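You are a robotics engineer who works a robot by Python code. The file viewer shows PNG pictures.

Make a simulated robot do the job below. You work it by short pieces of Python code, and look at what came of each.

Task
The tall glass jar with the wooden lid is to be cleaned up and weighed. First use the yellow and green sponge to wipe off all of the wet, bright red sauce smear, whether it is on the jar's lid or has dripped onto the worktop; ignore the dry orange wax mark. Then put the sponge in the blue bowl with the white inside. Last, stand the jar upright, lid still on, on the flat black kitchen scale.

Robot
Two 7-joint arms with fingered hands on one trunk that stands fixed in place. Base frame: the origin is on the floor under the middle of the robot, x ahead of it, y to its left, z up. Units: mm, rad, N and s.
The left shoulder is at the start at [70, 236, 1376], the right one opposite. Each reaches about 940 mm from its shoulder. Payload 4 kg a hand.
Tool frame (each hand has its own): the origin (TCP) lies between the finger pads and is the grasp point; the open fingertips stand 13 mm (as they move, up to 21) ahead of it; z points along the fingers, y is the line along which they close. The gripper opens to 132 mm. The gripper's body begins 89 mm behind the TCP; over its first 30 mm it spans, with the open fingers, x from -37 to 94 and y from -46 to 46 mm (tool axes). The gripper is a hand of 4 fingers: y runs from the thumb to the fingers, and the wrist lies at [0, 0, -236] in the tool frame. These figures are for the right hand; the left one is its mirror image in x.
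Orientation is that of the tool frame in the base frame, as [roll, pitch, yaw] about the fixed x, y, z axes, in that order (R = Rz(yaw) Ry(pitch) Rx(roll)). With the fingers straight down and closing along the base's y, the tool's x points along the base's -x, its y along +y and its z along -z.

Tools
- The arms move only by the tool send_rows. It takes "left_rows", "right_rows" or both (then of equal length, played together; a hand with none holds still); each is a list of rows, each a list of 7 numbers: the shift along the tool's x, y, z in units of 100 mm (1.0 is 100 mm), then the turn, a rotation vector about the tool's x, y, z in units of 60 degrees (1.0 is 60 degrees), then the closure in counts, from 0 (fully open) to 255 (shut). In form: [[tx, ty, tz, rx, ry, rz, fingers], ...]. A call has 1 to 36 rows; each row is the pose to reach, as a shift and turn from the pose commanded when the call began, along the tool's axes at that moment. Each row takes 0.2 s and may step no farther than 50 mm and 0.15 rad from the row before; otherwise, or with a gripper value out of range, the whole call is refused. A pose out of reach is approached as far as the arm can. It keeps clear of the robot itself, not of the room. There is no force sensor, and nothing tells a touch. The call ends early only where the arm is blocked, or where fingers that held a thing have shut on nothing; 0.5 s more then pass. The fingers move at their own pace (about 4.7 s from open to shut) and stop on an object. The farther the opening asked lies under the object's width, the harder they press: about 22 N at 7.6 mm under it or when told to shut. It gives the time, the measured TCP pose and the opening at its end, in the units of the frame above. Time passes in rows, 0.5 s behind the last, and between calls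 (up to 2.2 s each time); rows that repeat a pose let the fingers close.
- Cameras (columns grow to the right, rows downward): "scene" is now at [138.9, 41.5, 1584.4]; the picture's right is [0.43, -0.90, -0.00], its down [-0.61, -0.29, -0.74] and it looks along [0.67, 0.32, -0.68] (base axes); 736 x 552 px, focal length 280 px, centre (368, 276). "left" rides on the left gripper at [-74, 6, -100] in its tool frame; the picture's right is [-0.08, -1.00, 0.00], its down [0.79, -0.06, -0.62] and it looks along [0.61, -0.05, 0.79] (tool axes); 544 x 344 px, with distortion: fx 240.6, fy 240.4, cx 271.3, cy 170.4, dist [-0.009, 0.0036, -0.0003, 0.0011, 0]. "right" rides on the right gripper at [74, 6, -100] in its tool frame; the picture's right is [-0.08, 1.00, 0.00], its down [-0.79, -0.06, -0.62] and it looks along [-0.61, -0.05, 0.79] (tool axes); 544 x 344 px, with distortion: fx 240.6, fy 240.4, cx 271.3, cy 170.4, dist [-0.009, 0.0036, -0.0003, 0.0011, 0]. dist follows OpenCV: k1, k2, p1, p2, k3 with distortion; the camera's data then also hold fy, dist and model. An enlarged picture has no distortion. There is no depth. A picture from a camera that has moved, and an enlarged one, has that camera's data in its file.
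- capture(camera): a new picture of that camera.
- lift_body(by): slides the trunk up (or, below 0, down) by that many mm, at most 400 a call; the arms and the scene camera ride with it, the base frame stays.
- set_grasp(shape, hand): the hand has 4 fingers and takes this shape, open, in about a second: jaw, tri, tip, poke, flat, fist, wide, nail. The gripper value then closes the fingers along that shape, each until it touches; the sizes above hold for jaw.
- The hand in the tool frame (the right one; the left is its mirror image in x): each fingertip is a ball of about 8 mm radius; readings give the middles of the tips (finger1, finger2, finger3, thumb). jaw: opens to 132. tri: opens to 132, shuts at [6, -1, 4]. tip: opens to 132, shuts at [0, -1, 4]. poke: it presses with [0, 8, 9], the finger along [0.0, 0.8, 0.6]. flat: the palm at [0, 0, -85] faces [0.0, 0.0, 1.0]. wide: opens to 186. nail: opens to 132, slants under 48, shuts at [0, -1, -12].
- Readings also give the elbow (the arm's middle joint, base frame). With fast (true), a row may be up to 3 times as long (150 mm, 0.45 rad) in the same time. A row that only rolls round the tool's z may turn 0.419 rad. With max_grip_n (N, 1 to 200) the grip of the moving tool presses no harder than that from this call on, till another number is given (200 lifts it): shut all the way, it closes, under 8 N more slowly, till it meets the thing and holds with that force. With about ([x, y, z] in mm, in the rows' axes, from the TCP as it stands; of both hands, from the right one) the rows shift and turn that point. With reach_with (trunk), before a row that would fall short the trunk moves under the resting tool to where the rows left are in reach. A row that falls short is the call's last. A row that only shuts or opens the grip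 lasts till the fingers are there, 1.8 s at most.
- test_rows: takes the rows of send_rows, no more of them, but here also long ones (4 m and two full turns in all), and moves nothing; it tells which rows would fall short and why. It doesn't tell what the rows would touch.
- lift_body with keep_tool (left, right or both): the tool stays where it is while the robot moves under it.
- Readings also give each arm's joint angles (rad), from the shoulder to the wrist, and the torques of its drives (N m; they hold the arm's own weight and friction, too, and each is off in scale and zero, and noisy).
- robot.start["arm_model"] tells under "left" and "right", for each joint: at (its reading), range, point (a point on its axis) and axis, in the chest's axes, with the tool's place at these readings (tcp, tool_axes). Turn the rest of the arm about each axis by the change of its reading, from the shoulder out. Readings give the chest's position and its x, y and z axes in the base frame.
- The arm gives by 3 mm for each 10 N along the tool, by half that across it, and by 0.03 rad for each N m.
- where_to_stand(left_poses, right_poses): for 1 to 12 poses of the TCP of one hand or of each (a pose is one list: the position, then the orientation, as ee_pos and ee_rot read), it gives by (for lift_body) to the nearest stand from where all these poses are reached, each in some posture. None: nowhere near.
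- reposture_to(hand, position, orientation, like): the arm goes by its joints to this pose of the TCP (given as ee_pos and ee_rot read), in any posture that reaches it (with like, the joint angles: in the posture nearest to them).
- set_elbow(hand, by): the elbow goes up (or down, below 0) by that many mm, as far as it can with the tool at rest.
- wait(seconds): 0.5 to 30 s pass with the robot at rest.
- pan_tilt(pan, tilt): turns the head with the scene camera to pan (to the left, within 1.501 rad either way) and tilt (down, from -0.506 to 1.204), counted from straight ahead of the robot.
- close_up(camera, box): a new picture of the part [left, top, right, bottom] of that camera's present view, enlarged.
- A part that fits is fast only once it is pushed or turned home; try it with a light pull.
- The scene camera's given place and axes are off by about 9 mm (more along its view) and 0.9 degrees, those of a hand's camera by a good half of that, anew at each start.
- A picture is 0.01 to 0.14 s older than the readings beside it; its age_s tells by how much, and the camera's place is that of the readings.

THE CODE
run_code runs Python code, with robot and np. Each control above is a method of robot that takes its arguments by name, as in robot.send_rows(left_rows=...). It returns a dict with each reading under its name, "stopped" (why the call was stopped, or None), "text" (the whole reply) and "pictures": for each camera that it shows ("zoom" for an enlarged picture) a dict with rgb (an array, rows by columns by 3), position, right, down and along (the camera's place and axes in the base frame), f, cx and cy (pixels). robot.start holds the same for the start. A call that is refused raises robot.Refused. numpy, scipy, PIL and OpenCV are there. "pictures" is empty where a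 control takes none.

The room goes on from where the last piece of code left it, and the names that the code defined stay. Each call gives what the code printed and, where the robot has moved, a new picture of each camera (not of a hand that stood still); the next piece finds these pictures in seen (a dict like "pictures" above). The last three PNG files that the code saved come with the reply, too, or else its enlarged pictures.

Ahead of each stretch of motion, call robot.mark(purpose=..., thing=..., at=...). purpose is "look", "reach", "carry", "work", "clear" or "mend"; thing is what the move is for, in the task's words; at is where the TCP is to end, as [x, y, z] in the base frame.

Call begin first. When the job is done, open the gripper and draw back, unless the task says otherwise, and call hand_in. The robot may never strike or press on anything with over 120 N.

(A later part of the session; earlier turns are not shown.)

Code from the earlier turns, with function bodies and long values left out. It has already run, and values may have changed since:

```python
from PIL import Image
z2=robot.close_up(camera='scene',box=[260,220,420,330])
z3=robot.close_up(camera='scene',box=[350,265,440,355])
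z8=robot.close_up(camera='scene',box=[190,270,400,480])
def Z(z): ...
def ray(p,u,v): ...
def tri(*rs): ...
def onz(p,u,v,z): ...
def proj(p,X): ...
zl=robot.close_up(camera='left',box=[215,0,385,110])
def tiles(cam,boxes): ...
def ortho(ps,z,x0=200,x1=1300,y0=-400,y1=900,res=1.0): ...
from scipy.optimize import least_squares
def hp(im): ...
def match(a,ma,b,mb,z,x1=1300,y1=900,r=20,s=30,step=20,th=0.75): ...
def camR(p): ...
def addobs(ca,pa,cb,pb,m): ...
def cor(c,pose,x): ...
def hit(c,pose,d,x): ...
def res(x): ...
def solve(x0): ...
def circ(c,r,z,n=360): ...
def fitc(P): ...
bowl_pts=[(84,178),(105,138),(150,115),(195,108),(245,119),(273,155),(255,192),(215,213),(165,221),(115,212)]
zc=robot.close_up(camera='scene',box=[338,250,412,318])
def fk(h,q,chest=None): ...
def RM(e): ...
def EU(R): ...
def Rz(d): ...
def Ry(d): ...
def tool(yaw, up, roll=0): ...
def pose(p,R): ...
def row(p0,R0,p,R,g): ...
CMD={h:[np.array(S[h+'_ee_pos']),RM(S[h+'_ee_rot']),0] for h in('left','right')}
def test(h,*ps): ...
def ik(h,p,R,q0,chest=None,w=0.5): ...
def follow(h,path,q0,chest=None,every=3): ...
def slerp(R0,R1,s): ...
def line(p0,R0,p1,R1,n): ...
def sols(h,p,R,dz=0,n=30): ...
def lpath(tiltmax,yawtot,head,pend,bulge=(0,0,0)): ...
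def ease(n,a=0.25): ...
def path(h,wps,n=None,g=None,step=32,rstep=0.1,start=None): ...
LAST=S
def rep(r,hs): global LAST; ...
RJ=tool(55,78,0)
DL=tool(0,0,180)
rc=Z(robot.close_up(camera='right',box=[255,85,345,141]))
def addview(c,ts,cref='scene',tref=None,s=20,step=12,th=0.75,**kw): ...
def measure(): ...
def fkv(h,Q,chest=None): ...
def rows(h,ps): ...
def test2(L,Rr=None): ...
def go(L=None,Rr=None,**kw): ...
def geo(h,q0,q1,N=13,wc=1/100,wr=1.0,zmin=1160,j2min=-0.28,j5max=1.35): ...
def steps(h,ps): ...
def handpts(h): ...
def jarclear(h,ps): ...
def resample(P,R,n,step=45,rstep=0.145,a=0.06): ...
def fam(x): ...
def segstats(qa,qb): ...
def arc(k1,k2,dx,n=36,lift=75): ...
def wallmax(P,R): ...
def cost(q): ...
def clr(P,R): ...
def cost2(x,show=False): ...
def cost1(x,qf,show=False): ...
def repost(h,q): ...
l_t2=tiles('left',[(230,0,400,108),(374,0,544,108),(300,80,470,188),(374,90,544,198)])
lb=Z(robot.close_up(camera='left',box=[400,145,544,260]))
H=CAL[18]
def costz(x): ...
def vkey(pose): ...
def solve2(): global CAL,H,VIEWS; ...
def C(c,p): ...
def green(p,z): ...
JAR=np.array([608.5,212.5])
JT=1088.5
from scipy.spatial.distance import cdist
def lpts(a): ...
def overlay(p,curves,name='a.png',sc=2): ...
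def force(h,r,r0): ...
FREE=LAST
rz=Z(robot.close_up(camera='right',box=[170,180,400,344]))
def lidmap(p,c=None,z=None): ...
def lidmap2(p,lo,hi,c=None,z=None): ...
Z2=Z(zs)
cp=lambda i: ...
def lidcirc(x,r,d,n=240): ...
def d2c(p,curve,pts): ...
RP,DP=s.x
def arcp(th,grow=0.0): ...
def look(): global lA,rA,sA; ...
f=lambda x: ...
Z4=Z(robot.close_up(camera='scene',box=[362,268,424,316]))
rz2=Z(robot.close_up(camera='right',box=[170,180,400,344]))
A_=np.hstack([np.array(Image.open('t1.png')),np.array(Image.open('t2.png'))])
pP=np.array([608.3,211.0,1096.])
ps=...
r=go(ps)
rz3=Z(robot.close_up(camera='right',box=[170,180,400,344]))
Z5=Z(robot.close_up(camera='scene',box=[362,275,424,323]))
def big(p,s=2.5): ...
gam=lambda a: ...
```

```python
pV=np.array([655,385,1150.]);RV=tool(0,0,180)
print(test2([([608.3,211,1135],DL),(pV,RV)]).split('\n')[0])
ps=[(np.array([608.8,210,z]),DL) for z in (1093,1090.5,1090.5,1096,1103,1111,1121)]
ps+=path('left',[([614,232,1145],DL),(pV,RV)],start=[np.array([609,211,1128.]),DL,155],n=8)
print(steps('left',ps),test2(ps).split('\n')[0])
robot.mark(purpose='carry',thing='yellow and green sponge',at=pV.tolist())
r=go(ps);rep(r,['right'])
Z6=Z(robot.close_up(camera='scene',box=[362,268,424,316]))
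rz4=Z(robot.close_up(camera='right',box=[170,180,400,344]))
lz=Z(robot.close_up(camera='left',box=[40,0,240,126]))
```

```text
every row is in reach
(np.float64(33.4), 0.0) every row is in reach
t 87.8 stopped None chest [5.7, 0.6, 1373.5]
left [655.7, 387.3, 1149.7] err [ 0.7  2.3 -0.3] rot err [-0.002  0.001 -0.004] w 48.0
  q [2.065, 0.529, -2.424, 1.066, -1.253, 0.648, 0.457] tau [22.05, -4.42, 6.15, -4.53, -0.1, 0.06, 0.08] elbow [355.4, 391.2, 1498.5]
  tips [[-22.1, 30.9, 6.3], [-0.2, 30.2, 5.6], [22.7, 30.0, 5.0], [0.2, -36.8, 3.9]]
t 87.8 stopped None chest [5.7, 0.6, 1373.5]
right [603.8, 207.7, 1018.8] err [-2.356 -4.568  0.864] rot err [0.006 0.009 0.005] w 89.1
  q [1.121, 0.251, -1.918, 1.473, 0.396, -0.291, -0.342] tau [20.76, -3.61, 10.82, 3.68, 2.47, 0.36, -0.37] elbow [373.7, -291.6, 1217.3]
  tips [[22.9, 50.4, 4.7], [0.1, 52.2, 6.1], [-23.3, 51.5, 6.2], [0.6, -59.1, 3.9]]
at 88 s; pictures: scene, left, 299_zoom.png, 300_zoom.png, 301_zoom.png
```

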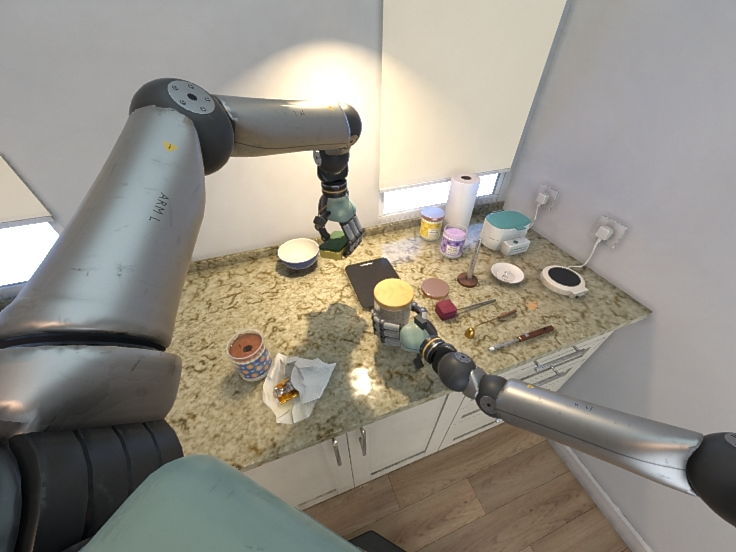

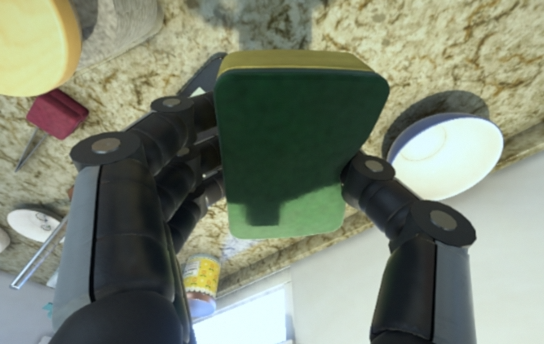

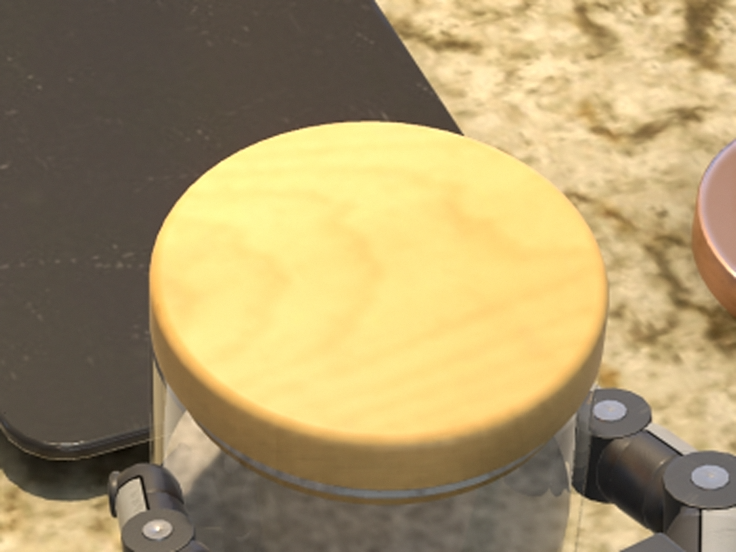

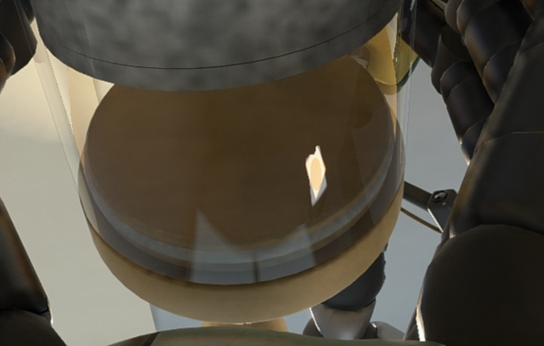

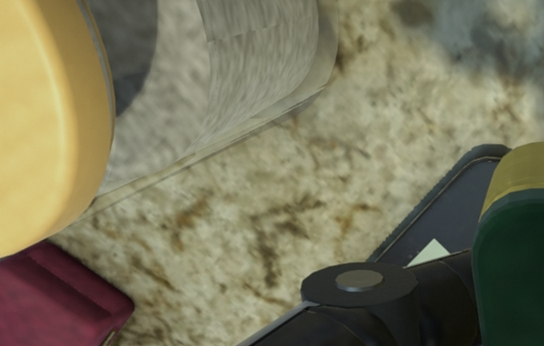

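```python
lb2=Z(robot.close_up(camera='left',box=[360,85,530,210]))
sb=Z(robot.close_up(camera='scene',box=[268,230,332,278]))
p2=C('scene',Z(z2));plb=C('left',lb)
rimL=np.array([(300,411),(370,428),(430,463),(480,520),(497,570),(485,615),(440,650),(380,666)])-[0,346]
f=lambda x:np.r_[d2c(p2,circ(x[:2],x[3],x[2]),bowl_pts),d2c(plb,circ(x[:2],x[3],x[2]),rimL)]
s=least_squares(f,[773,630,978,73]);BOWL=s.x;print(BOWL,s.fun.round(1))
overlay(C('left',lb2),[circ(BOWL[:2],BOWL[3],BOWL[2],90),circ(BOWL[:2],30,H+10,60)],'a.png')
overlay(C('scene',sb),[circ(BOWL[:2],BOWL[3],BOWL[2],90),circ(BOWL[:2],30,H+10,60)],'b.png',1)
for up in (34,38,42,46):
    Rb=tool(29,up,180)
    ps=path('left',[([750,590,1075],slerp(DL,Rb,0.9)),([BOWL[0]-8,BOWL[1]-4,975],Rb)])
    print(up,test2(ps).split('\n')[0][:200]);follow('left',[a[:2] for a in ps],LAST['left_joint angles'],every=7)
```

```text
[769.954 634.393 977.441  73.76 ] [1.2 1.4 1.4 1.4 0.7 1.8 0.9 0.3 0.4 0.6 2.8 2.  2.2 0.  0.1 0.9 2.  0.9]
34 every row is in reach
0 [ 658.  391. 1149.] [ 2.04  0.51 -2.43  1.02 -1.24  0.66  0.45] 0.0 elbow [ 359.  387. 1497.]
7 [ 748.  584. 1083.] [ 1.82  0.75 -2.36  0.86 -0.77  0.2   0.74] 0.0 elbow [ 336.  456. 1421.]
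12 [762. 630. 975.] [ 1.43  0.61 -2.35  0.4  -0.49  0.32  0.82] 0.0 elbow [ 361.  416. 1314.]
38 every row is in reach
0 [ 658.  391. 1149.] [ 2.04  0.51 -2.43  1.02 -1.24  0.65  0.46] 0.0 elbow [ 359.  388. 1497.]
7 [ 747.  584. 1083.] [ 1.84  0.8  -2.36  0.96 -0.72  0.09  0.76] 0.0 elbow [ 324.  470. 1424.]
12 [762. 630. 975.] [ 1.48  0.7  -2.32  0.6  -0.45  0.14  0.82] 0.0 elbow [ 347.  441. 1330.]
42 every row is in reach
0 [ 657.  390. 1150.] [ 2.04  0.51 -2.43  1.02 -1.24  0.65  0.46] 0.0 elbow [ 359.  388. 1498.]
7 [ 741.  568. 1100.] [ 1.91  0.84 -2.37  1.08 -0.74  0.03  0.76] 0.0 elbow [ 311.  479. 1439.]
13 [762. 630. 975.] [ 1.5   0.75 -2.33  0.72 -0.38  0.02  0.84] 0.0 elbow [ 337.  456. 1337.]
46 every row is in reach
0 [ 657.  389. 1150.] [ 2.04  0.51 -2.43  1.03 -1.24  0.65  0.46] 0.0 elbow [ 359.  388. 1498.]
7 [ 735.  553. 1113.] [ 1.97  0.86 -2.37  1.17 -0.77 -0.01  0.75] 0.0 elbow [ 302.  485. 1450.]
14 [762. 630. 975.] [ 1.51  0.78 -2.35  0.81 -0.31 -0.09  0.85] 0.0 elbow [ 329.  465. 1339.]
at 88 s; pictures: scene, a.png, b.png
```

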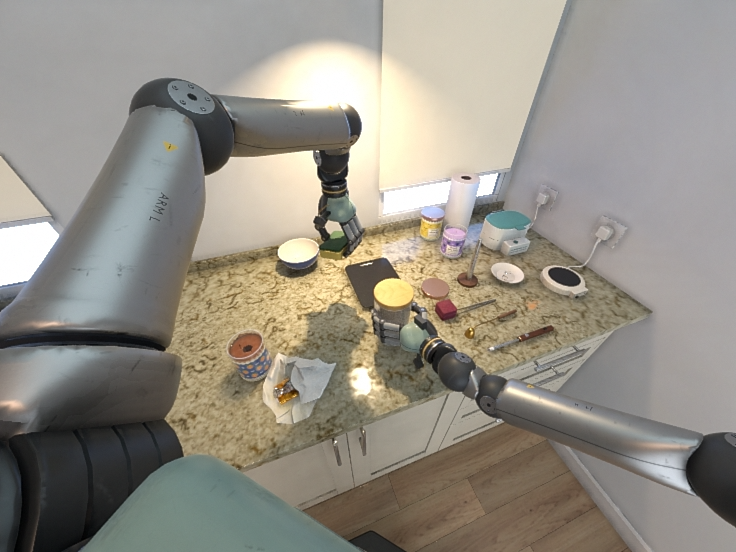

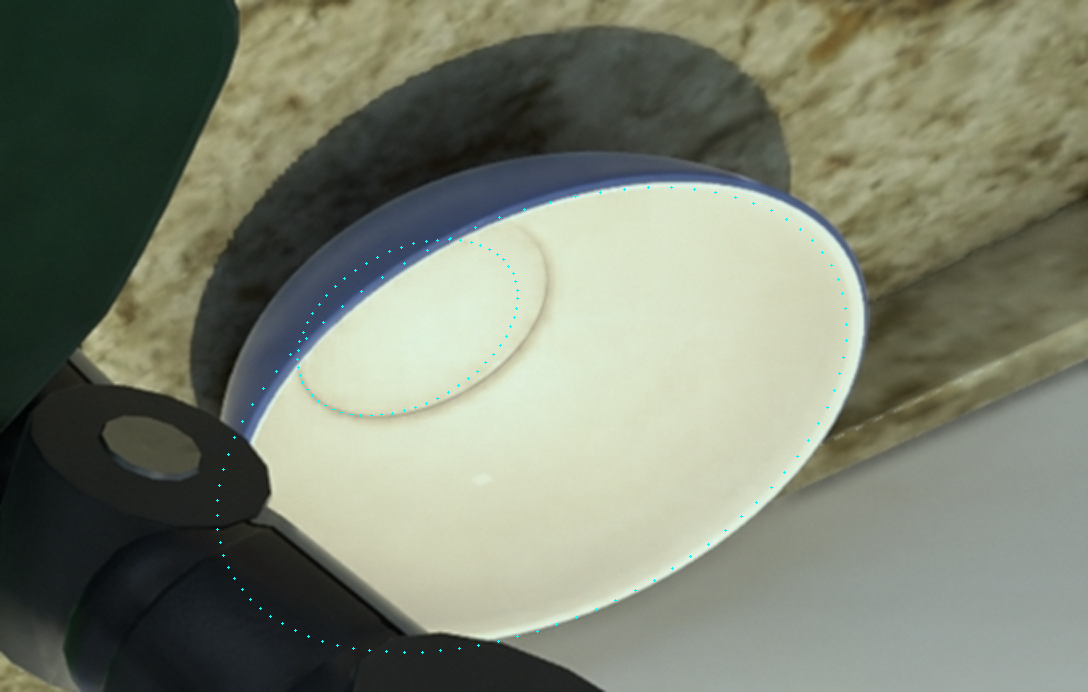

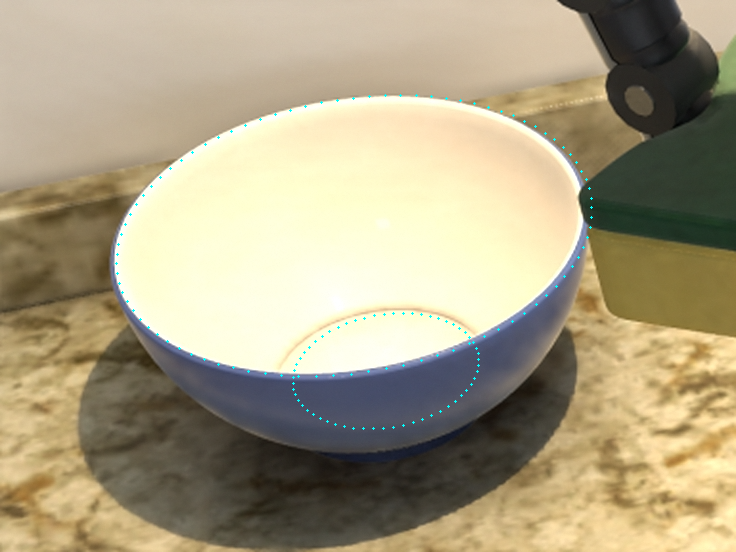

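```python
BC=np.array([769.5,637.])
prof=np.array([(0,920),(33,920),(45,928),(55,939),(64,955),(69,968),(71,978)],float)
pf=np.vstack([np.linspace(a,b,20) for a,b in zip(prof,prof[1:])])
def bowlclr(W):
    r_=np.linalg.norm(W[:,:2]-BC,axis=1);d=cdist(np.c_[r_,W[:,2]],pf).min(1)
    below=(W[:,2]<np.interp(r_,prof[:,0],prof[:,1]))&(r_<76)
    return np.where(below,-d,d)
Rb=tool(29,38,180)
spg=np.array([(x,y,z) for x in(-46,45) for y in(-38,24) for z in(-8,22)],float)
fing=np.array([(x,y,z) for x in(-23,0,23) for y,z in((46,5),(50,10),(58,-15),(66,-45))]+[(0,-48,4),(0,-52,9),(0,-60,-16),(0,-68,-45)],float)
best=None
for dx in range(-20,21,2):
  for dy in range(-6,7,2):
    for z in range(955,1000):
        p=np.r_[BC,z]+Rz(29)@[dx,dy,0]
        if bowlclr(spg@Rb.T+p).min()>0.5 and bowlclr(fing@Rb.T+p).min()>13:
            if best is None or z<best[0][2]:best=(p,dx,dy)
            break
print(best);pB=best[0]
ps=path('left',[([738,570,1095],slerp(DL,Rb,0.85)),(pB+[0,0,60],Rb)])
print(len(ps),steps('left',ps),[round(bowlclr(lpts(a)).min()) for a in ps],wallmax([a[0] for a in ps],[a[1] for a in ps]))
tx=test2(ps+[(pB,Rb)]).split('\n')[0];print(tx)
if tx.startswith('every'):
    robot.mark(purpose='carry',thing='yellow and green sponge',at=pB.round().tolist())
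    r=go(ps);sb=Z(robot.close_up(camera='scene',box=[250,195,350,280]))
```

```text
(array([779.026, 644.567, 982.   ]), 12, 2)
13 (np.float64(33.2), 0.118) [207, 197, 181, 165, 148, 129, 106, 82, 61, 42, 37, 32, 29] 1073.2426853040874
every row is in reach
t 91.6 stopped None chest [4.5, 2.4, 1377.2]
left [779.2, 644.1, 1040.2] err [ 0.174 -0.467 -1.8  ] rot err [-0.    -0.001 -0.001] w 48.0
  q [1.55, 0.731, -2.105, 0.553, -0.635, 0.124, 0.586] tau [22.31, -0.17, 5.04, -3.86, 1.14, -0.32, 0.06] elbow [348.0, 445.6, 1353.4]
  tips [[-22.1, 30.9, 6.3], [-0.2, 30.2, 5.6], [22.7, 30.0, 5.0], [0.2, -36.8, 3.9]]
at 92 s; pictures: scene, left, 312_zoom.png
```

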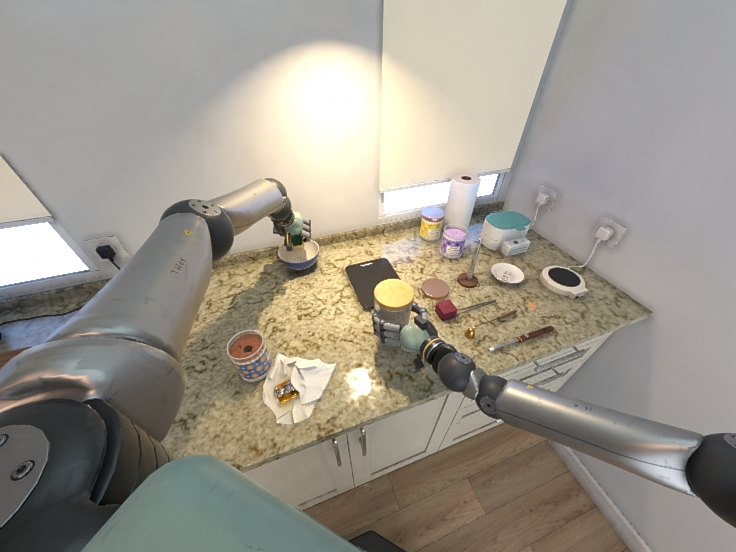

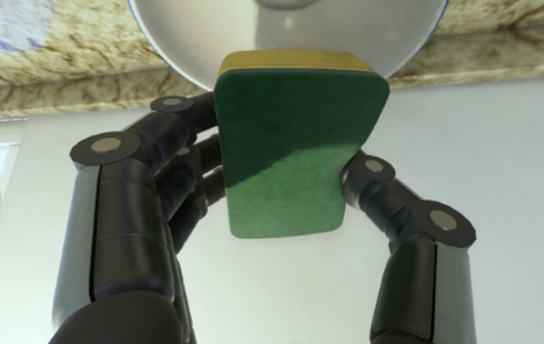

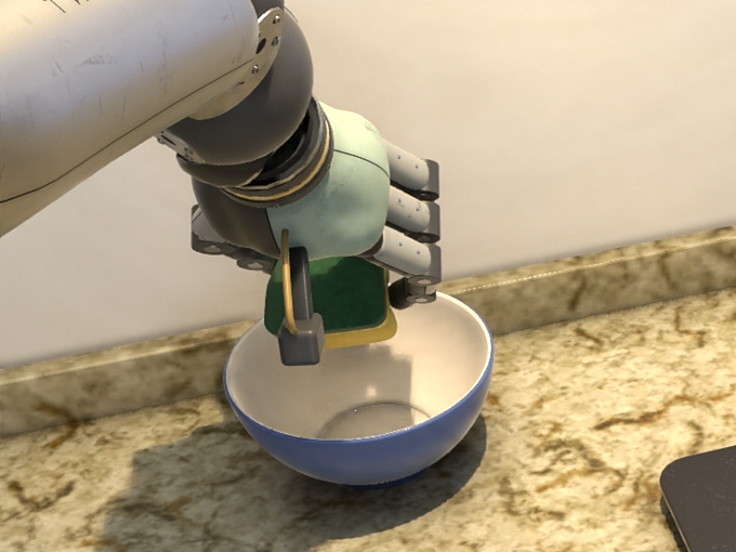

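```python
pB2=np.r_[BC,979]+Rz(29)@[9,1,0]
ps=path('left',[(pB2,Rb)],n=6)+[(pB2,Rb,102)]
tx=test2(ps).split('\n')[0];print(tx)
if tx.startswith('every'):
    r=go(ps);sb=Z(robot.close_up(camera='scene',box=[255,210,345,280]))
```

```text
every row is in reach
t 94.8 stopped None chest [4.3, 2.3, 1377.2]
left [776.9, 642.0, 978.3] err [ 0.013 -0.238 -0.7  ] rot err [-0.    -0.001  0.001] w 78.7
  q [1.393, 0.641, -2.128, 0.379, -0.522, 0.195, 0.639] tau [21.96, 1.46, 3.48, -4.81, 1.01, -0.26, 0.04] elbow [356.5, 420.1, 1306.5]
  tips [[-23.2, 46.9, 4.6], [-0.5, 47.6, 5.4], [22.5, 48.3, 5.0], [-0.1, -48.0, 4.1]]
at 95 s; pictures: scene, left, 316_zoom.png
```

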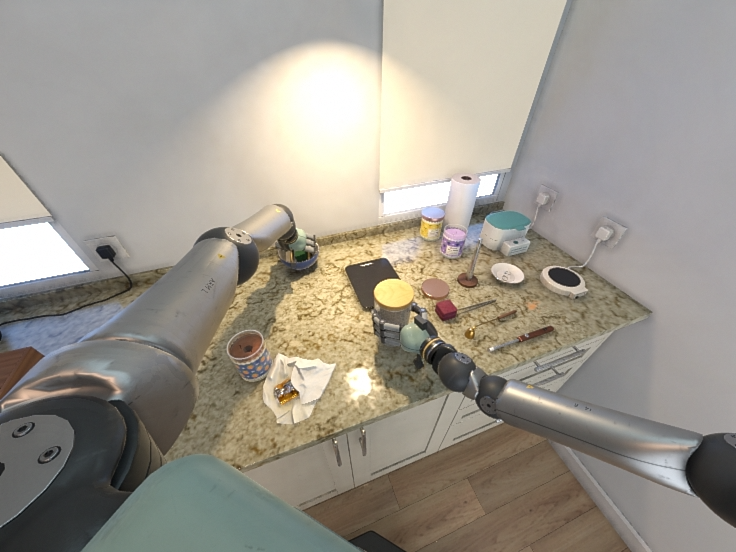

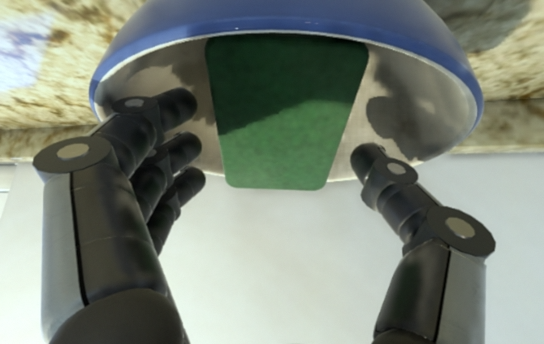

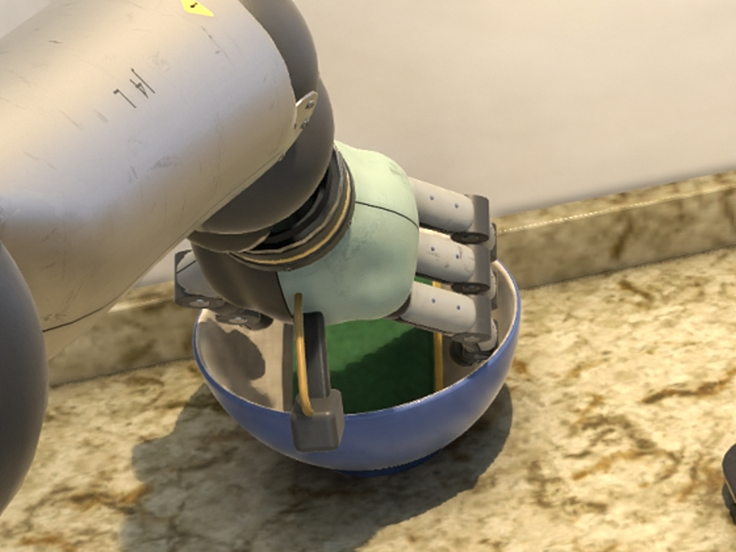

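```python
pc=C('scene',Z(zc));prc=C('right',rc);pl=C('left',l_t2[1])
print('logo',tri(ray(pc,303,117),ray(prc,216,621-346),ray(pl,83,157)))
SZ=tri(ray(pc,303,117),ray(prc,216,621-346),ray(pl,83,157))[0][2]
o,m=ortho([pc],SZ,620,960,160,500,0.5);o2,m=ortho([prc],SZ,620,960,160,500,0.5)
Image.fromarray(np.hstack([o,o2])).save('a.png')
RG=tool(-15,78,180)
pWL=np.array([560,430,1115.]);RWL=tool(0,58,180)
Lp=path('left',[(pB2+Rz(29)@[-22,0,55],Rb),(pB2+Rz(29)@[-90,-10,110],tool(24,42,180)),(pWL,RWL)],n=16)
Lp=[(a[0],a[1],g) for a,g in zip(Lp,np.r_[[102]*5,np.linspace(95,0,11)])]
pLid=CMD['right'][0]+[0,0,63]
Rp=[(CMD['right'][0],RJ,g) for g in(75,60,45,30,30,30,30)]+[(a[0],a[1],30) for a in path('right',[(pLid,RJ)],n=9)]
print(pLid,steps('left',Lp))
pGL=np.r_[JAR,1018]-RG[:,2]*4.5
rest=path('left',[(pGL-Rz(-15)@[105,0,-12],RG),(pGL,RG)],start=[pWL,RWL,0])+path('left',[(pGL+[40,30,50],RG),([795,342,1040],tool(0,78,180))],start=[pGL,RG,0],n=6)
follow('left',[a[:2] for a in Lp+rest],LAST['left_joint angles'])
print(test2(Lp,Rp).split('\n')[0])
```

```text
logo (array([854.479, 402.651, 927.922]), [0.4, 0.5, 0.2])
[ 606.156  212.268 1080.936] (np.float64(31.0), 0.075)
0 [776. 642. 983.] [ 1.36  0.56 -2.27  0.24 -0.47  0.33  0.76] 0.0 elbow [ 365.  401. 1292.]
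3 [ 757.  631. 1035.] [ 1.64  0.8  -2.25  0.78 -0.58  0.06  0.72] 0.0 elbow [ 329.  469. 1374.]
6 [ 700.  587. 1091.] [ 1.91  1.11 -2.26  1.38 -0.64 -0.25  0.66] 0.0 elbow [ 242.  536. 1417.]
9 [ 639.  525. 1113.] [ 2.03  1.4  -2.27  1.81 -0.58 -0.44  0.47] 0.0 elbow [ 153.  574. 1396.]
12 [ 582.  457. 1116.] [ 2.02  1.64 -2.29  2.11 -0.39 -0.52  0.18] 0.0 elbow [  79.  584. 1359.]
15 [ 560.  430. 1115.] [ 2.    1.71 -2.31  2.2  -0.29 -0.53  0.05] 0.0 elbow [  55.  583. 1347.]
18 [ 530.  381. 1093.] [ 1.91  1.72 -2.49  2.3   0.11 -0.57 -0.2 ] 0.0 elbow [  48.  582. 1343.]
21 [ 489.  287. 1051.] [ 1.32  1.29 -2.56  2.29  1.12 -0.47 -0.68] 0.0 elbow [ 172.  565. 1323.]
24 [ 522.  230. 1026.] [ 1.17  1.02 -2.46  2.11  1.28 -0.49 -0.7 ] 0.0 elbow [ 242.  522. 1277.]
27 [ 598.  214. 1019.] [ 1.25  0.92 -2.38  1.93  1.08 -0.59 -0.46] 0.0 elbow [ 278.  499. 1284.]
30 [ 645.  244. 1070.] [ 1.44  1.02 -2.35  1.94  0.81 -0.56 -0.28] 0.0 elbow [ 264.  521. 1329.]
33 [ 778.  332. 1048.] [ 1.39  0.85 -2.21  1.45  0.55 -0.59  0.1 ] 0.0 elbow [ 310.  480. 1314.]
34 [ 795.  342. 1040.] [ 1.36  0.81 -2.19  1.36  0.52 -0.58  0.15] 0.0 elbow [ 318.  470. 1306.]
every row is in reach
at 95 s; pictures: scene, a.png
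```

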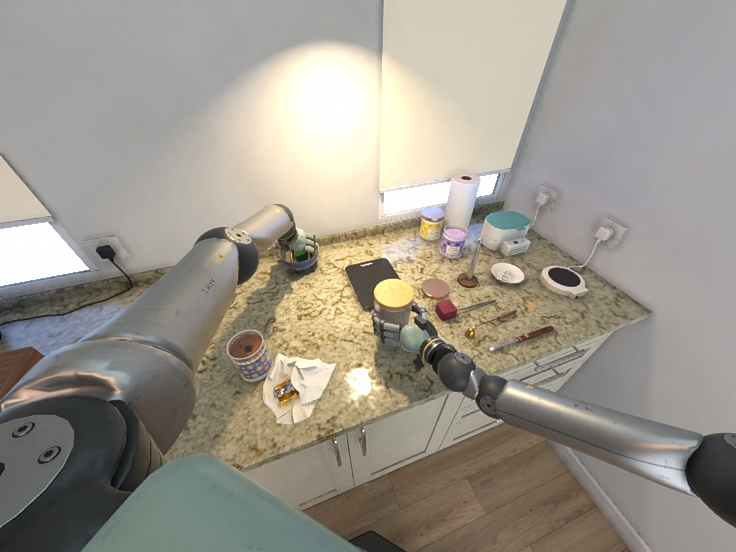

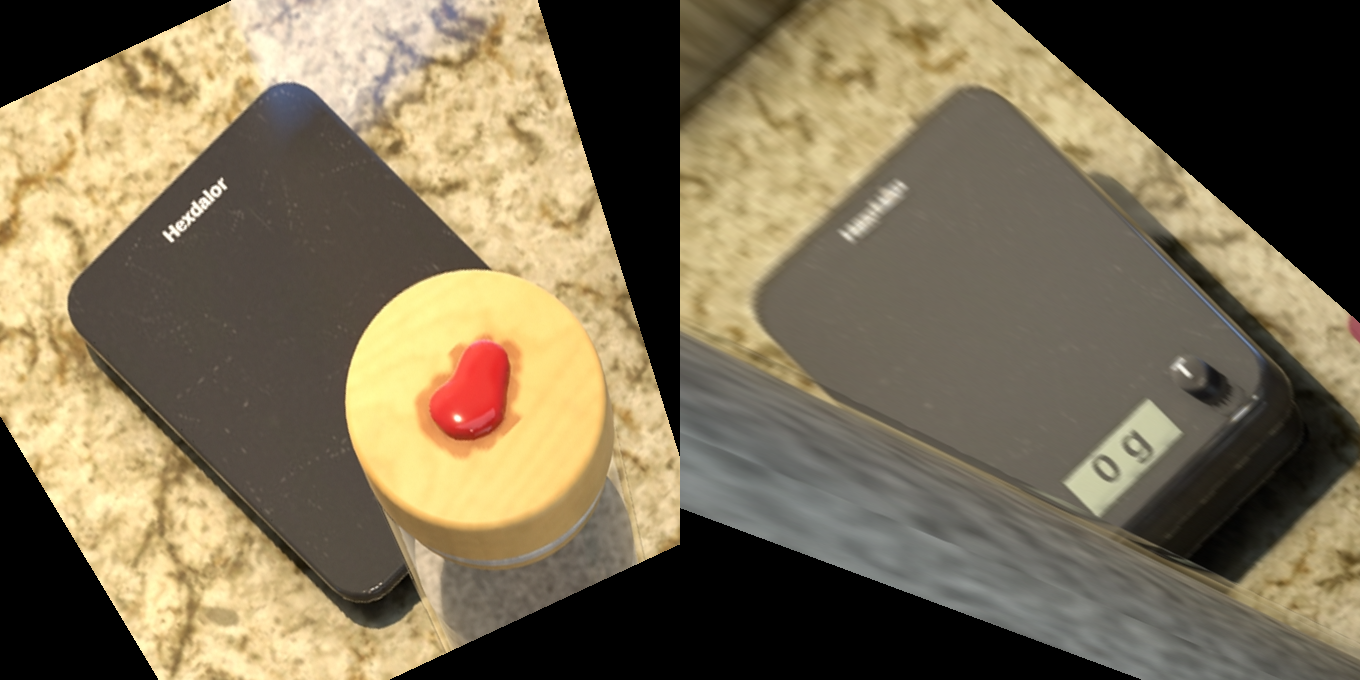

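```python
pWL=np.array([580,430,1110.]);RWL=tool(5,56,180)
Lp=path('left',[(pB2+Rz(29)@[-26,0,52],Rb),(pB2+Rz(29)@[-90,-12,105],tool(24,42,180)),(pWL,RWL)],n=16)
Lp=[(a[0],a[1],g) for a,g in zip(Lp,np.r_[[102]*5,np.linspace(95,0,11)])]
tx=test2(Lp,Rp).split('\n')[0];print(tx)
if tx.startswith('every'):
    robot.mark(purpose='clear',thing='yellow and green sponge',at=pWL.tolist())
    r=go(Lp,Rp)
    sb=Z(robot.close_up(camera='scene',box=[262,225,342,285]))
    Z7=Z(robot.close_up(camera='scene',box=[345,265,455,360]))
    r0=Z(robot.close_up(camera='right',box=[110,70,430,272]))
```

```text
every row is in reach
t 99.2 stopped None chest [5.1, 3.0, 1376.0]
left [580.8, 430.0, 1108.6] err [ 0.8  0.  -1.4] rot err [ 0.001  0.004 -0.   ] w 132.0
  q [1.733, 1.588, -2.051, 2.18, -0.349, -0.644, 0.232] tau [7.62, -2.98, 10.04, 0.98, 1.72, -0.01, 0.02] elbow [94.7, 582.9, 1365.1]
  tips [[-22.8, 73.7, 4.6], [-0.1, 73.8, 5.7], [22.6, 73.6, 5.4], [0.2, -76.0, 4.2]]
right [604.8, 210.4, 1079.8] err [-1.356 -1.868 -1.136] rot err [-0.001  0.001  0.   ] w 115.8
  q [1.22, 0.298, -1.873, 1.613, 0.304, -0.38, -0.298] tau [19.88, -2.28, 10.66, 3.04, 2.08, 0.22, -0.02] elbow [388.0, -307.2, 1248.5]
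  tips [[23.1, 66.6, 4.9], [0.3, 66.8, 5.1], [-23.6, 66.6, 5.1], [0.4, -68.1, 3.5]]
at 99 s; pictures: scene, right, left, 322_zoom.png, 323_zoom.png, 324_zoom.png
```

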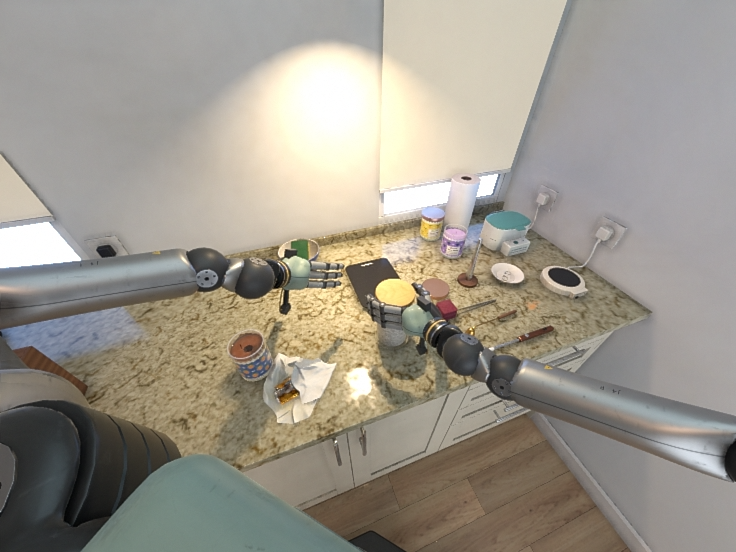

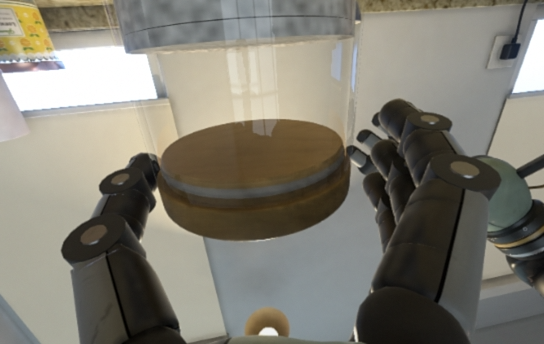

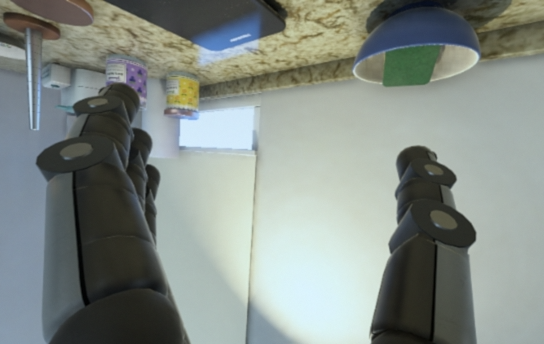

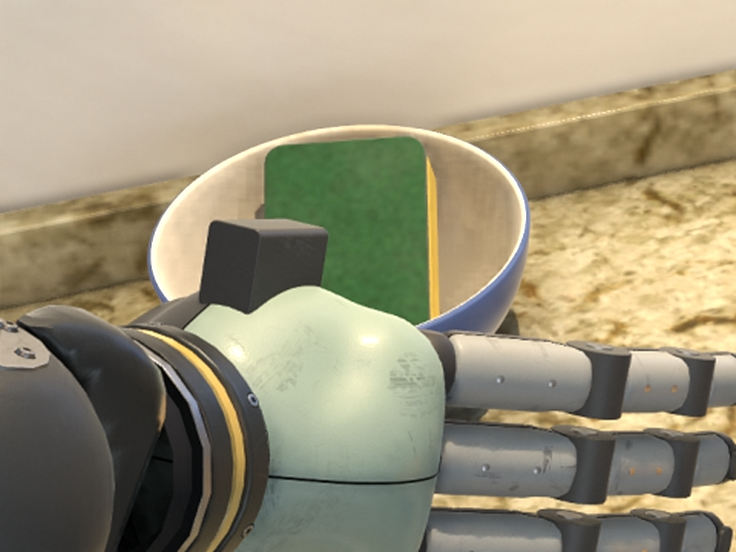

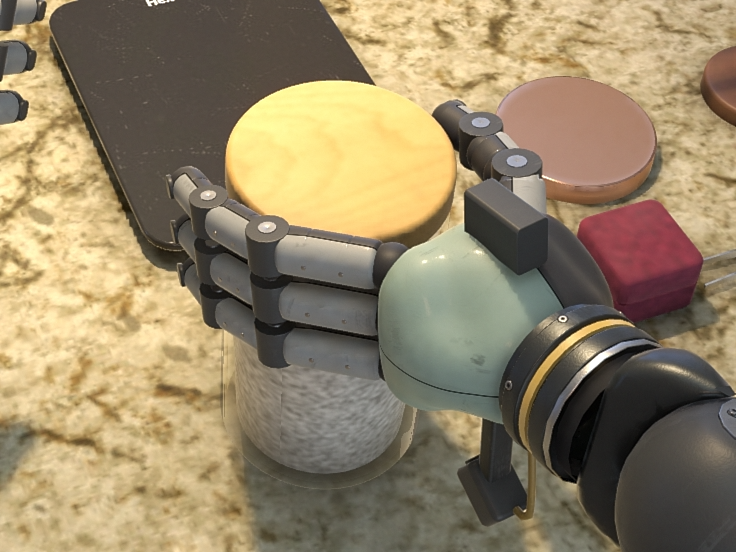

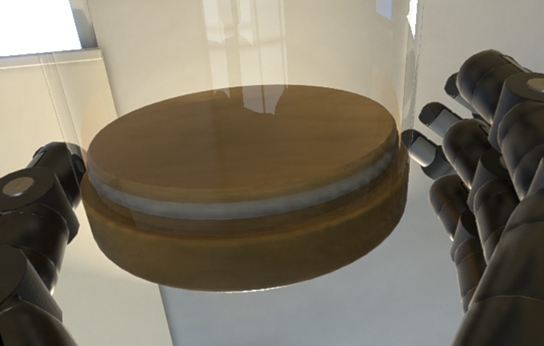

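```python
cs=C('scene',Z7);cr=C('right',r0)
top=[(226,160),(238,122),(275,93),(335,80),(390,90),(435,118),(456,165)]
topr=[(100,245),(150,277),(240,292),(330,277),(385,243),(406,205)]
plr=[(88,155),(110,123),(170,97),(260,85),(340,91),(385,108)]
f=lambda x:np.r_[d2c(cs,circ(x[:2],48.5,x[2]-0.7),top),d2c(cr,circ(x[:2],48.7,x[2]-1),topr),d2c(cr,circ(x[:2],RP,x[2]-DP),plr)]
s=least_squares(f,[610,206,1088]);print(s.x,s.fun.round(1))
JAR=s.x[:2]
print('base',fitc([onz(cs,u,v,H+2) for u,v in [(222,410),(240,452),(280,479),(330,488),(375,477),(405,452),(417,420)]]))
overlay(cr,[circ(JAR,49.3,s.x[2]-15,90),circ(JAR,49,s.x[2]-1,90)],'a.png')
Rm=RM(LAST['right_ee_rot']);print(Rm.T@(np.r_[JAR,1081]-LAST['right_ee_pos']))
```

```text
[ 609.945  207.828 1089.794] [1.1 0.6 1.1 0.3 1.  2.5 3.  0.5 4.6 0.3 2.9 1.1 0.6 0.3 0.5 2.1 0.6 1.2 1.7]
base (array([610.762, 207.434,  49.283]), np.float64(0.3640569748646385))
[-1.352 -5.689  0.573]
at 99 s; pictures: a.png
```

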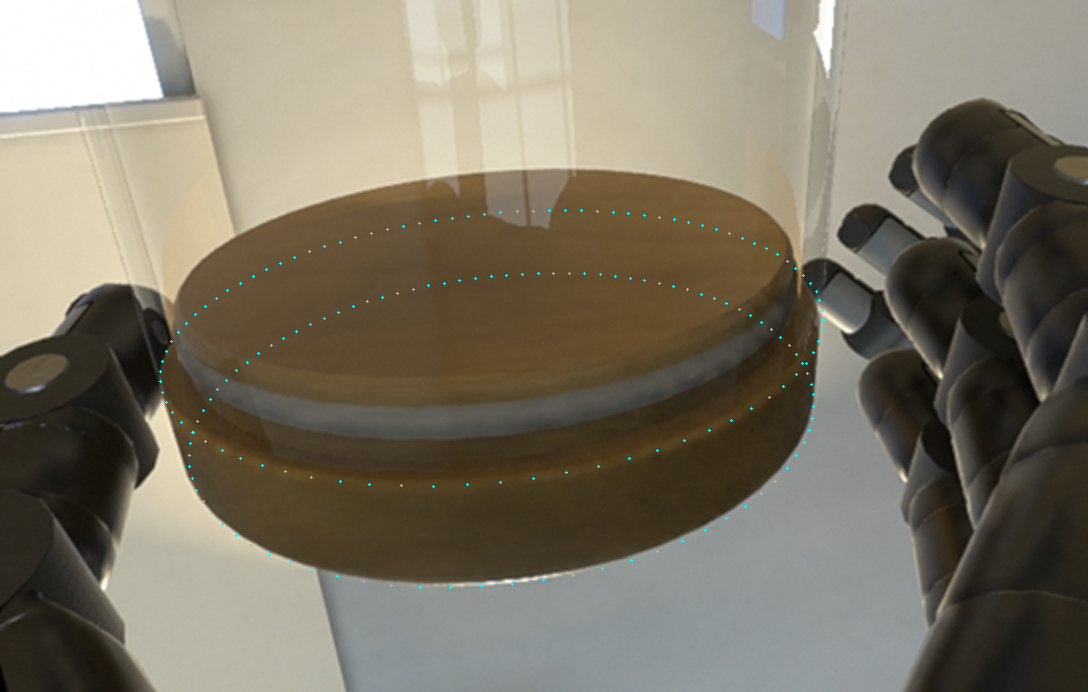

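```python
pL2=CMD['right'][0]+RJ@[-1.0,-4.7,-3.0]
robot.mark(purpose='work',thing='wooden lid of the jar',at=(pL2+[0,0,5]).round().tolist())
ps=[((CMD['right'][0]+pL2)/2,RJ,38),(pL2,RJ,48),(pL2,RJ,90)]+[(pL2+[0,0,z],RJ,90) for z in (0.5,2,3.5,5)]
r=go(Rr=ps,max_grip_n=4)
Z8=Z(robot.close_up(camera='scene',box=[345,265,455,360]))
r1=Z(robot.close_up(camera='right',box=[110,70,430,272]))
```

```text
t 101.8 stopped None chest [5.3, 3.3, 1376.0]
right [607.0, 204.7, 1087.3] err [-1.442 -2.639 -0.237] rot err [-0.003  0.003  0.001] w 89.9
  q [1.232, 0.314, -1.864, 1.63, 0.288, -0.38, -0.291] tau [23.61, -1.79, 13.84, 3.43, 3.51, 0.18, -0.02] elbow [385.5, -313.2, 1254.9]
  tips [[22.4, 54.0, 4.7], [-0.2, 53.7, 5.5], [-23.2, 49.4, 5.2], [0.1, -59.4, 3.5]]
at 102 s; pictures: scene, right, 327_zoom.png, 328_zoom.png
```

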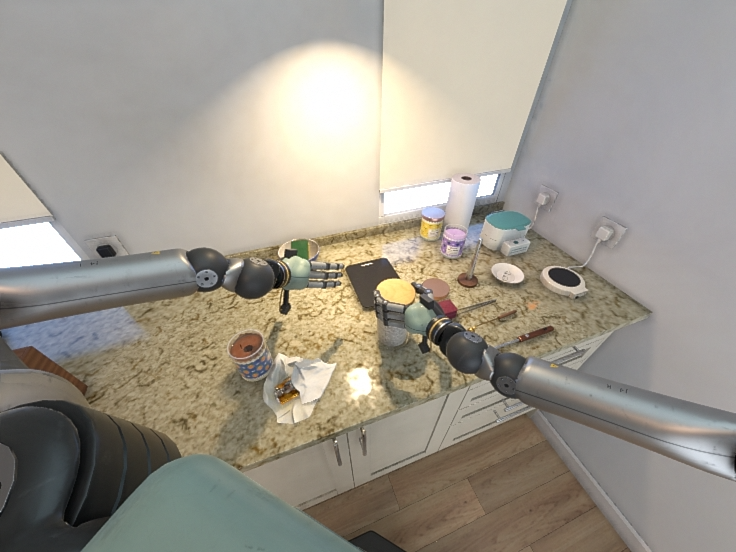

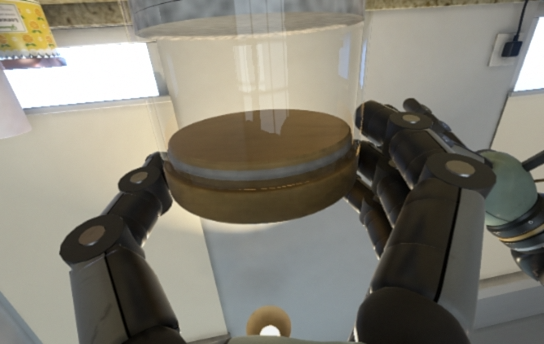

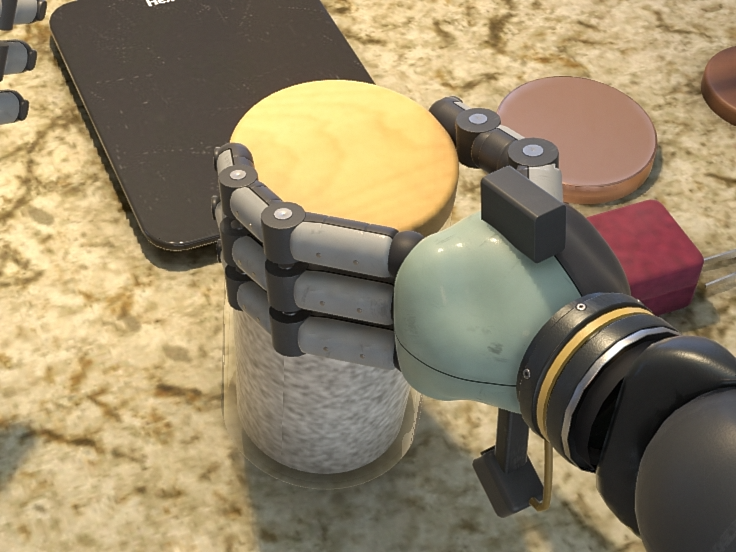

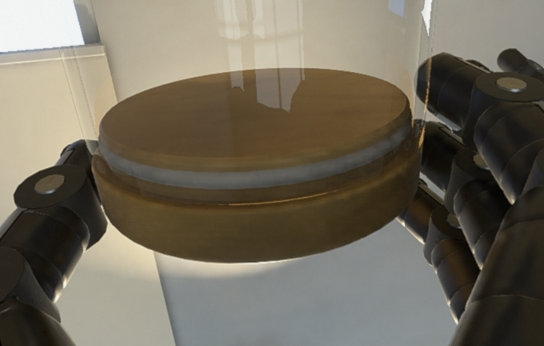

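```python
p0=CMD['right'][0].copy();u55=np.array([np.cos(np.radians(55)),np.sin(np.radians(55)),0])
pRe=p0-u55*215+[0,-15,15]
Rp=[(p0,RJ,g) for g in(70,50,30,15,5)]+[(a[0],a[1],0) for a in path('right',[(p0-u55*90+[0,0,4],RJ),(pRe,RJ)],n=10)]
RG=tool(-8,78,180);JAR=np.array([610.3,207.3])
pGL=np.r_[JAR,1019]-RG[:,2]*4.0+RG[:,1]*1.0
pPL=pGL-Rz(-8)@[88,0,-8]
Lp=path('left',[([515,320,1065],slerp(RWL,RG,0.65)),(pPL-Rz(-8)@[18,-22,-8],slerp(RWL,RG,0.97)),(pPL,RG)],n=13)
N=21;Lp=[tuple(CMD['left'])]*(N-len(Lp))+Lp;Rp=Rp+[Rp[-1]]*(N-len(Rp))
print(steps('left',Lp),steps('right',Rp),jarclear('left',Lp))
hp_=lambda h,a:handpts(h)@a[1].T+a[0]
print([int(cdist(hp_('left',a),hp_('right',b)).min()) for a,b in zip(Lp,Rp)])
cand=tri(ray(C('scene',Z(z8)),240,195),ray(C('left',Z(zl)),148,180));print('candle',cand)
print([int(np.hypot(np.maximum(0,np.linalg.norm(hp_('left',a)[:,:2]-cand[0][:2],axis=1)-46),np.maximum(0,hp_('left',a)[:,2]-cand[0][2])).min()) for a in Lp],hp_('left',(pGL,RG))[:,2].min())
RP_=tool(4,78,180);TGT=np.array([797,344.5])
print(test2(Lp+[(pGL,RG),(pGL+[20,10,50],RG),(np.r_[TGT,1070],RP_),(np.r_[TGT,1036],RP_)],Rp+[Rp[-1]]*4).split('\n')[0])
follow('left',[a[:2] for a in Lp[8:]]+[(pGL,RG)],LAST['left_joint angles']);
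```

```text
(np.float64(27.1), 0.055) (np.float64(30.0), 0.0) [93. 93. 93. 93. 93. 93. 93. 93. 90. 81. 68. 53. 37. 26. 23. 31. 36. 33. 24. 16. 13.]
[68, 68, 68, 68, 68, 73, 87, 109, 129, 146, 159, 166, 174, 171, 155, 134, 115, 95, 80, 72, 70]
candle (array([ 365.005,  493.316, 1012.481]), [0.0, 0.0])
[76, 76, 76, 76, 76, 76, 76, 76, 73, 67, 58, 52, 50, 57, 67, 70, 80, 97, 112, 122, 125] 940.5210271726711
every row is in reach
0 [ 578.  427. 1109.] [ 1.72  1.58 -2.06  2.17 -0.31 -0.64  0.21] 0.0 elbow [  96.  583. 1366.]
3 [ 549.  383. 1091.] [ 1.59  1.59 -2.2   2.27  0.17 -0.7  -0.1 ] 0.0 elbow [  90.  583. 1358.]
6 [ 515.  319. 1065.] [ 1.3   1.36 -2.36  2.31  0.97 -0.65 -0.59] 0.0 elbow [ 153.  571. 1330.]
9 [ 503.  248. 1038.] [ 1.02  1.05 -2.32  2.21  1.41 -0.57 -0.88] 0.0 elbow [ 222.  526. 1258.]
12 [ 519.  219. 1028.] [ 0.99  0.94 -2.28  2.14  1.44 -0.62 -0.9 ] 0.0 elbow [ 245.  503. 1238.]
13 [ 606.  207. 1020.] [ 1.1   0.88 -2.19  1.93  1.13 -0.72 -0.6 ] 0.0 elbow [ 277.  486. 1251.]
at 102 s; pictures: scene
```

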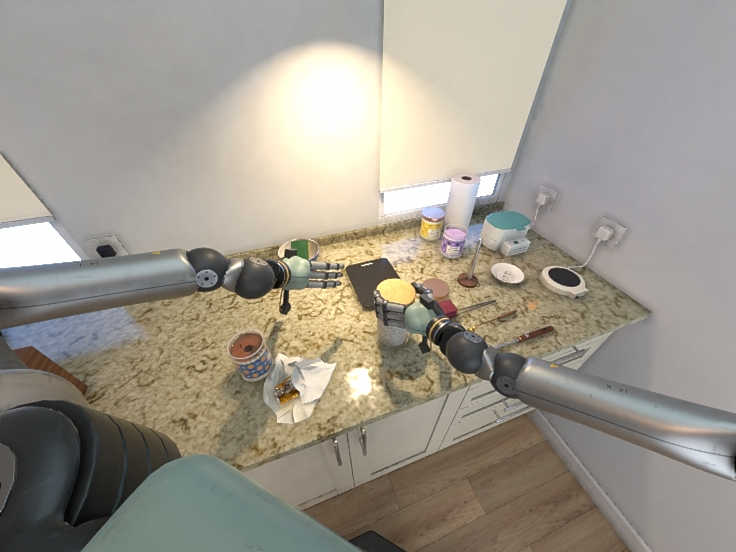

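```python
RG=tool(-8,72,180)
pGL=np.r_[JAR,1019]-RG[:,2]*4.0+RG[:,1]*1.0
pPL=pGL-Rz(-8)@[90,0,-10]
Lp=path('left',[([512,320,1065],slerp(RWL,RG,0.65)),(pPL-Rz(-8)@[18,-22,-8],slerp(RWL,RG,0.97)),(pPL,RG)],n=13)
Lp=[tuple(CMD['left'])]*(N-len(Lp))+Lp
RP_=tool(2,72,180)
print(jarclear('left',Lp))
tx=test2(Lp+[(pGL,RG),(pGL+[20,10,50],RG),(np.r_[TGT,1070],RP_),(np.r_[TGT,1036],RP_)],Rp+[Rp[-1]]*4).split('\n')[0];print(tx)
if tx.startswith('every'):
    robot.mark(purpose='reach',thing='tall glass jar with the wooden lid',at=pGL.round().tolist())
    r=go(Lp,Rp,max_grip_n=200)
    Z9=Z(robot.close_up(camera='scene',box=[335,262,455,365]))
    lj2=Z(robot.close_up(camera='left',box=[160,80,390,226]))
    overlay(C('left',lj2),[circ(JAR,49.3,JT-15,90),circ(JAR,49,JT-1,90)],'a.png')
    Image.fromarray(Z9['rgb']).save('b.png')
```

```text
[93. 93. 93. 93. 93. 93. 93. 93. 90. 81. 69. 53. 37. 27. 24. 30. 35. 31. 23. 14. 11.]
every row is in reach
t 109.4 stopped None chest [3.8, -0.6, 1376.1]
left [516.6, 217.8, 1030.1] err [-0.669 -1.565 -0.136] rot err [-0.001  0.004  0.002] w 132.0
  q [0.867, 1.058, -2.035, 2.246, 1.223, -0.698, -0.915] tau [9.24, 5.61, 6.09, 4.66, 1.06, 0.79, 0.11] elbow [209.5, 523.1, 1239.3]
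  tips [[-22.8, 73.7, 4.6], [-0.1, 73.8, 5.7], [22.6, 73.6, 5.4], [0.2, -76.0, 4.2]]
right [483.5, 13.6, 1103.8] err [-1.623 -2.621  1.263] rot err [-0.001  0.002  0.003] w 129.7
  q [1.236, 0.929, -2.053, 2.241, 0.473, -0.312, -0.579] tau [13.52, 1.01, 8.5, 5.16, 1.86, 0.44, -0.02] elbow [284.6, -497.6, 1286.8]
  tips [[23.3, 74.8, 5.1], [-0.6, 74.3, 5.9], [-23.0, 74.2, 5.3], [0.6, -75.3, 3.4]]
at 109 s; pictures: scene, right, left, a.png, b.png
```

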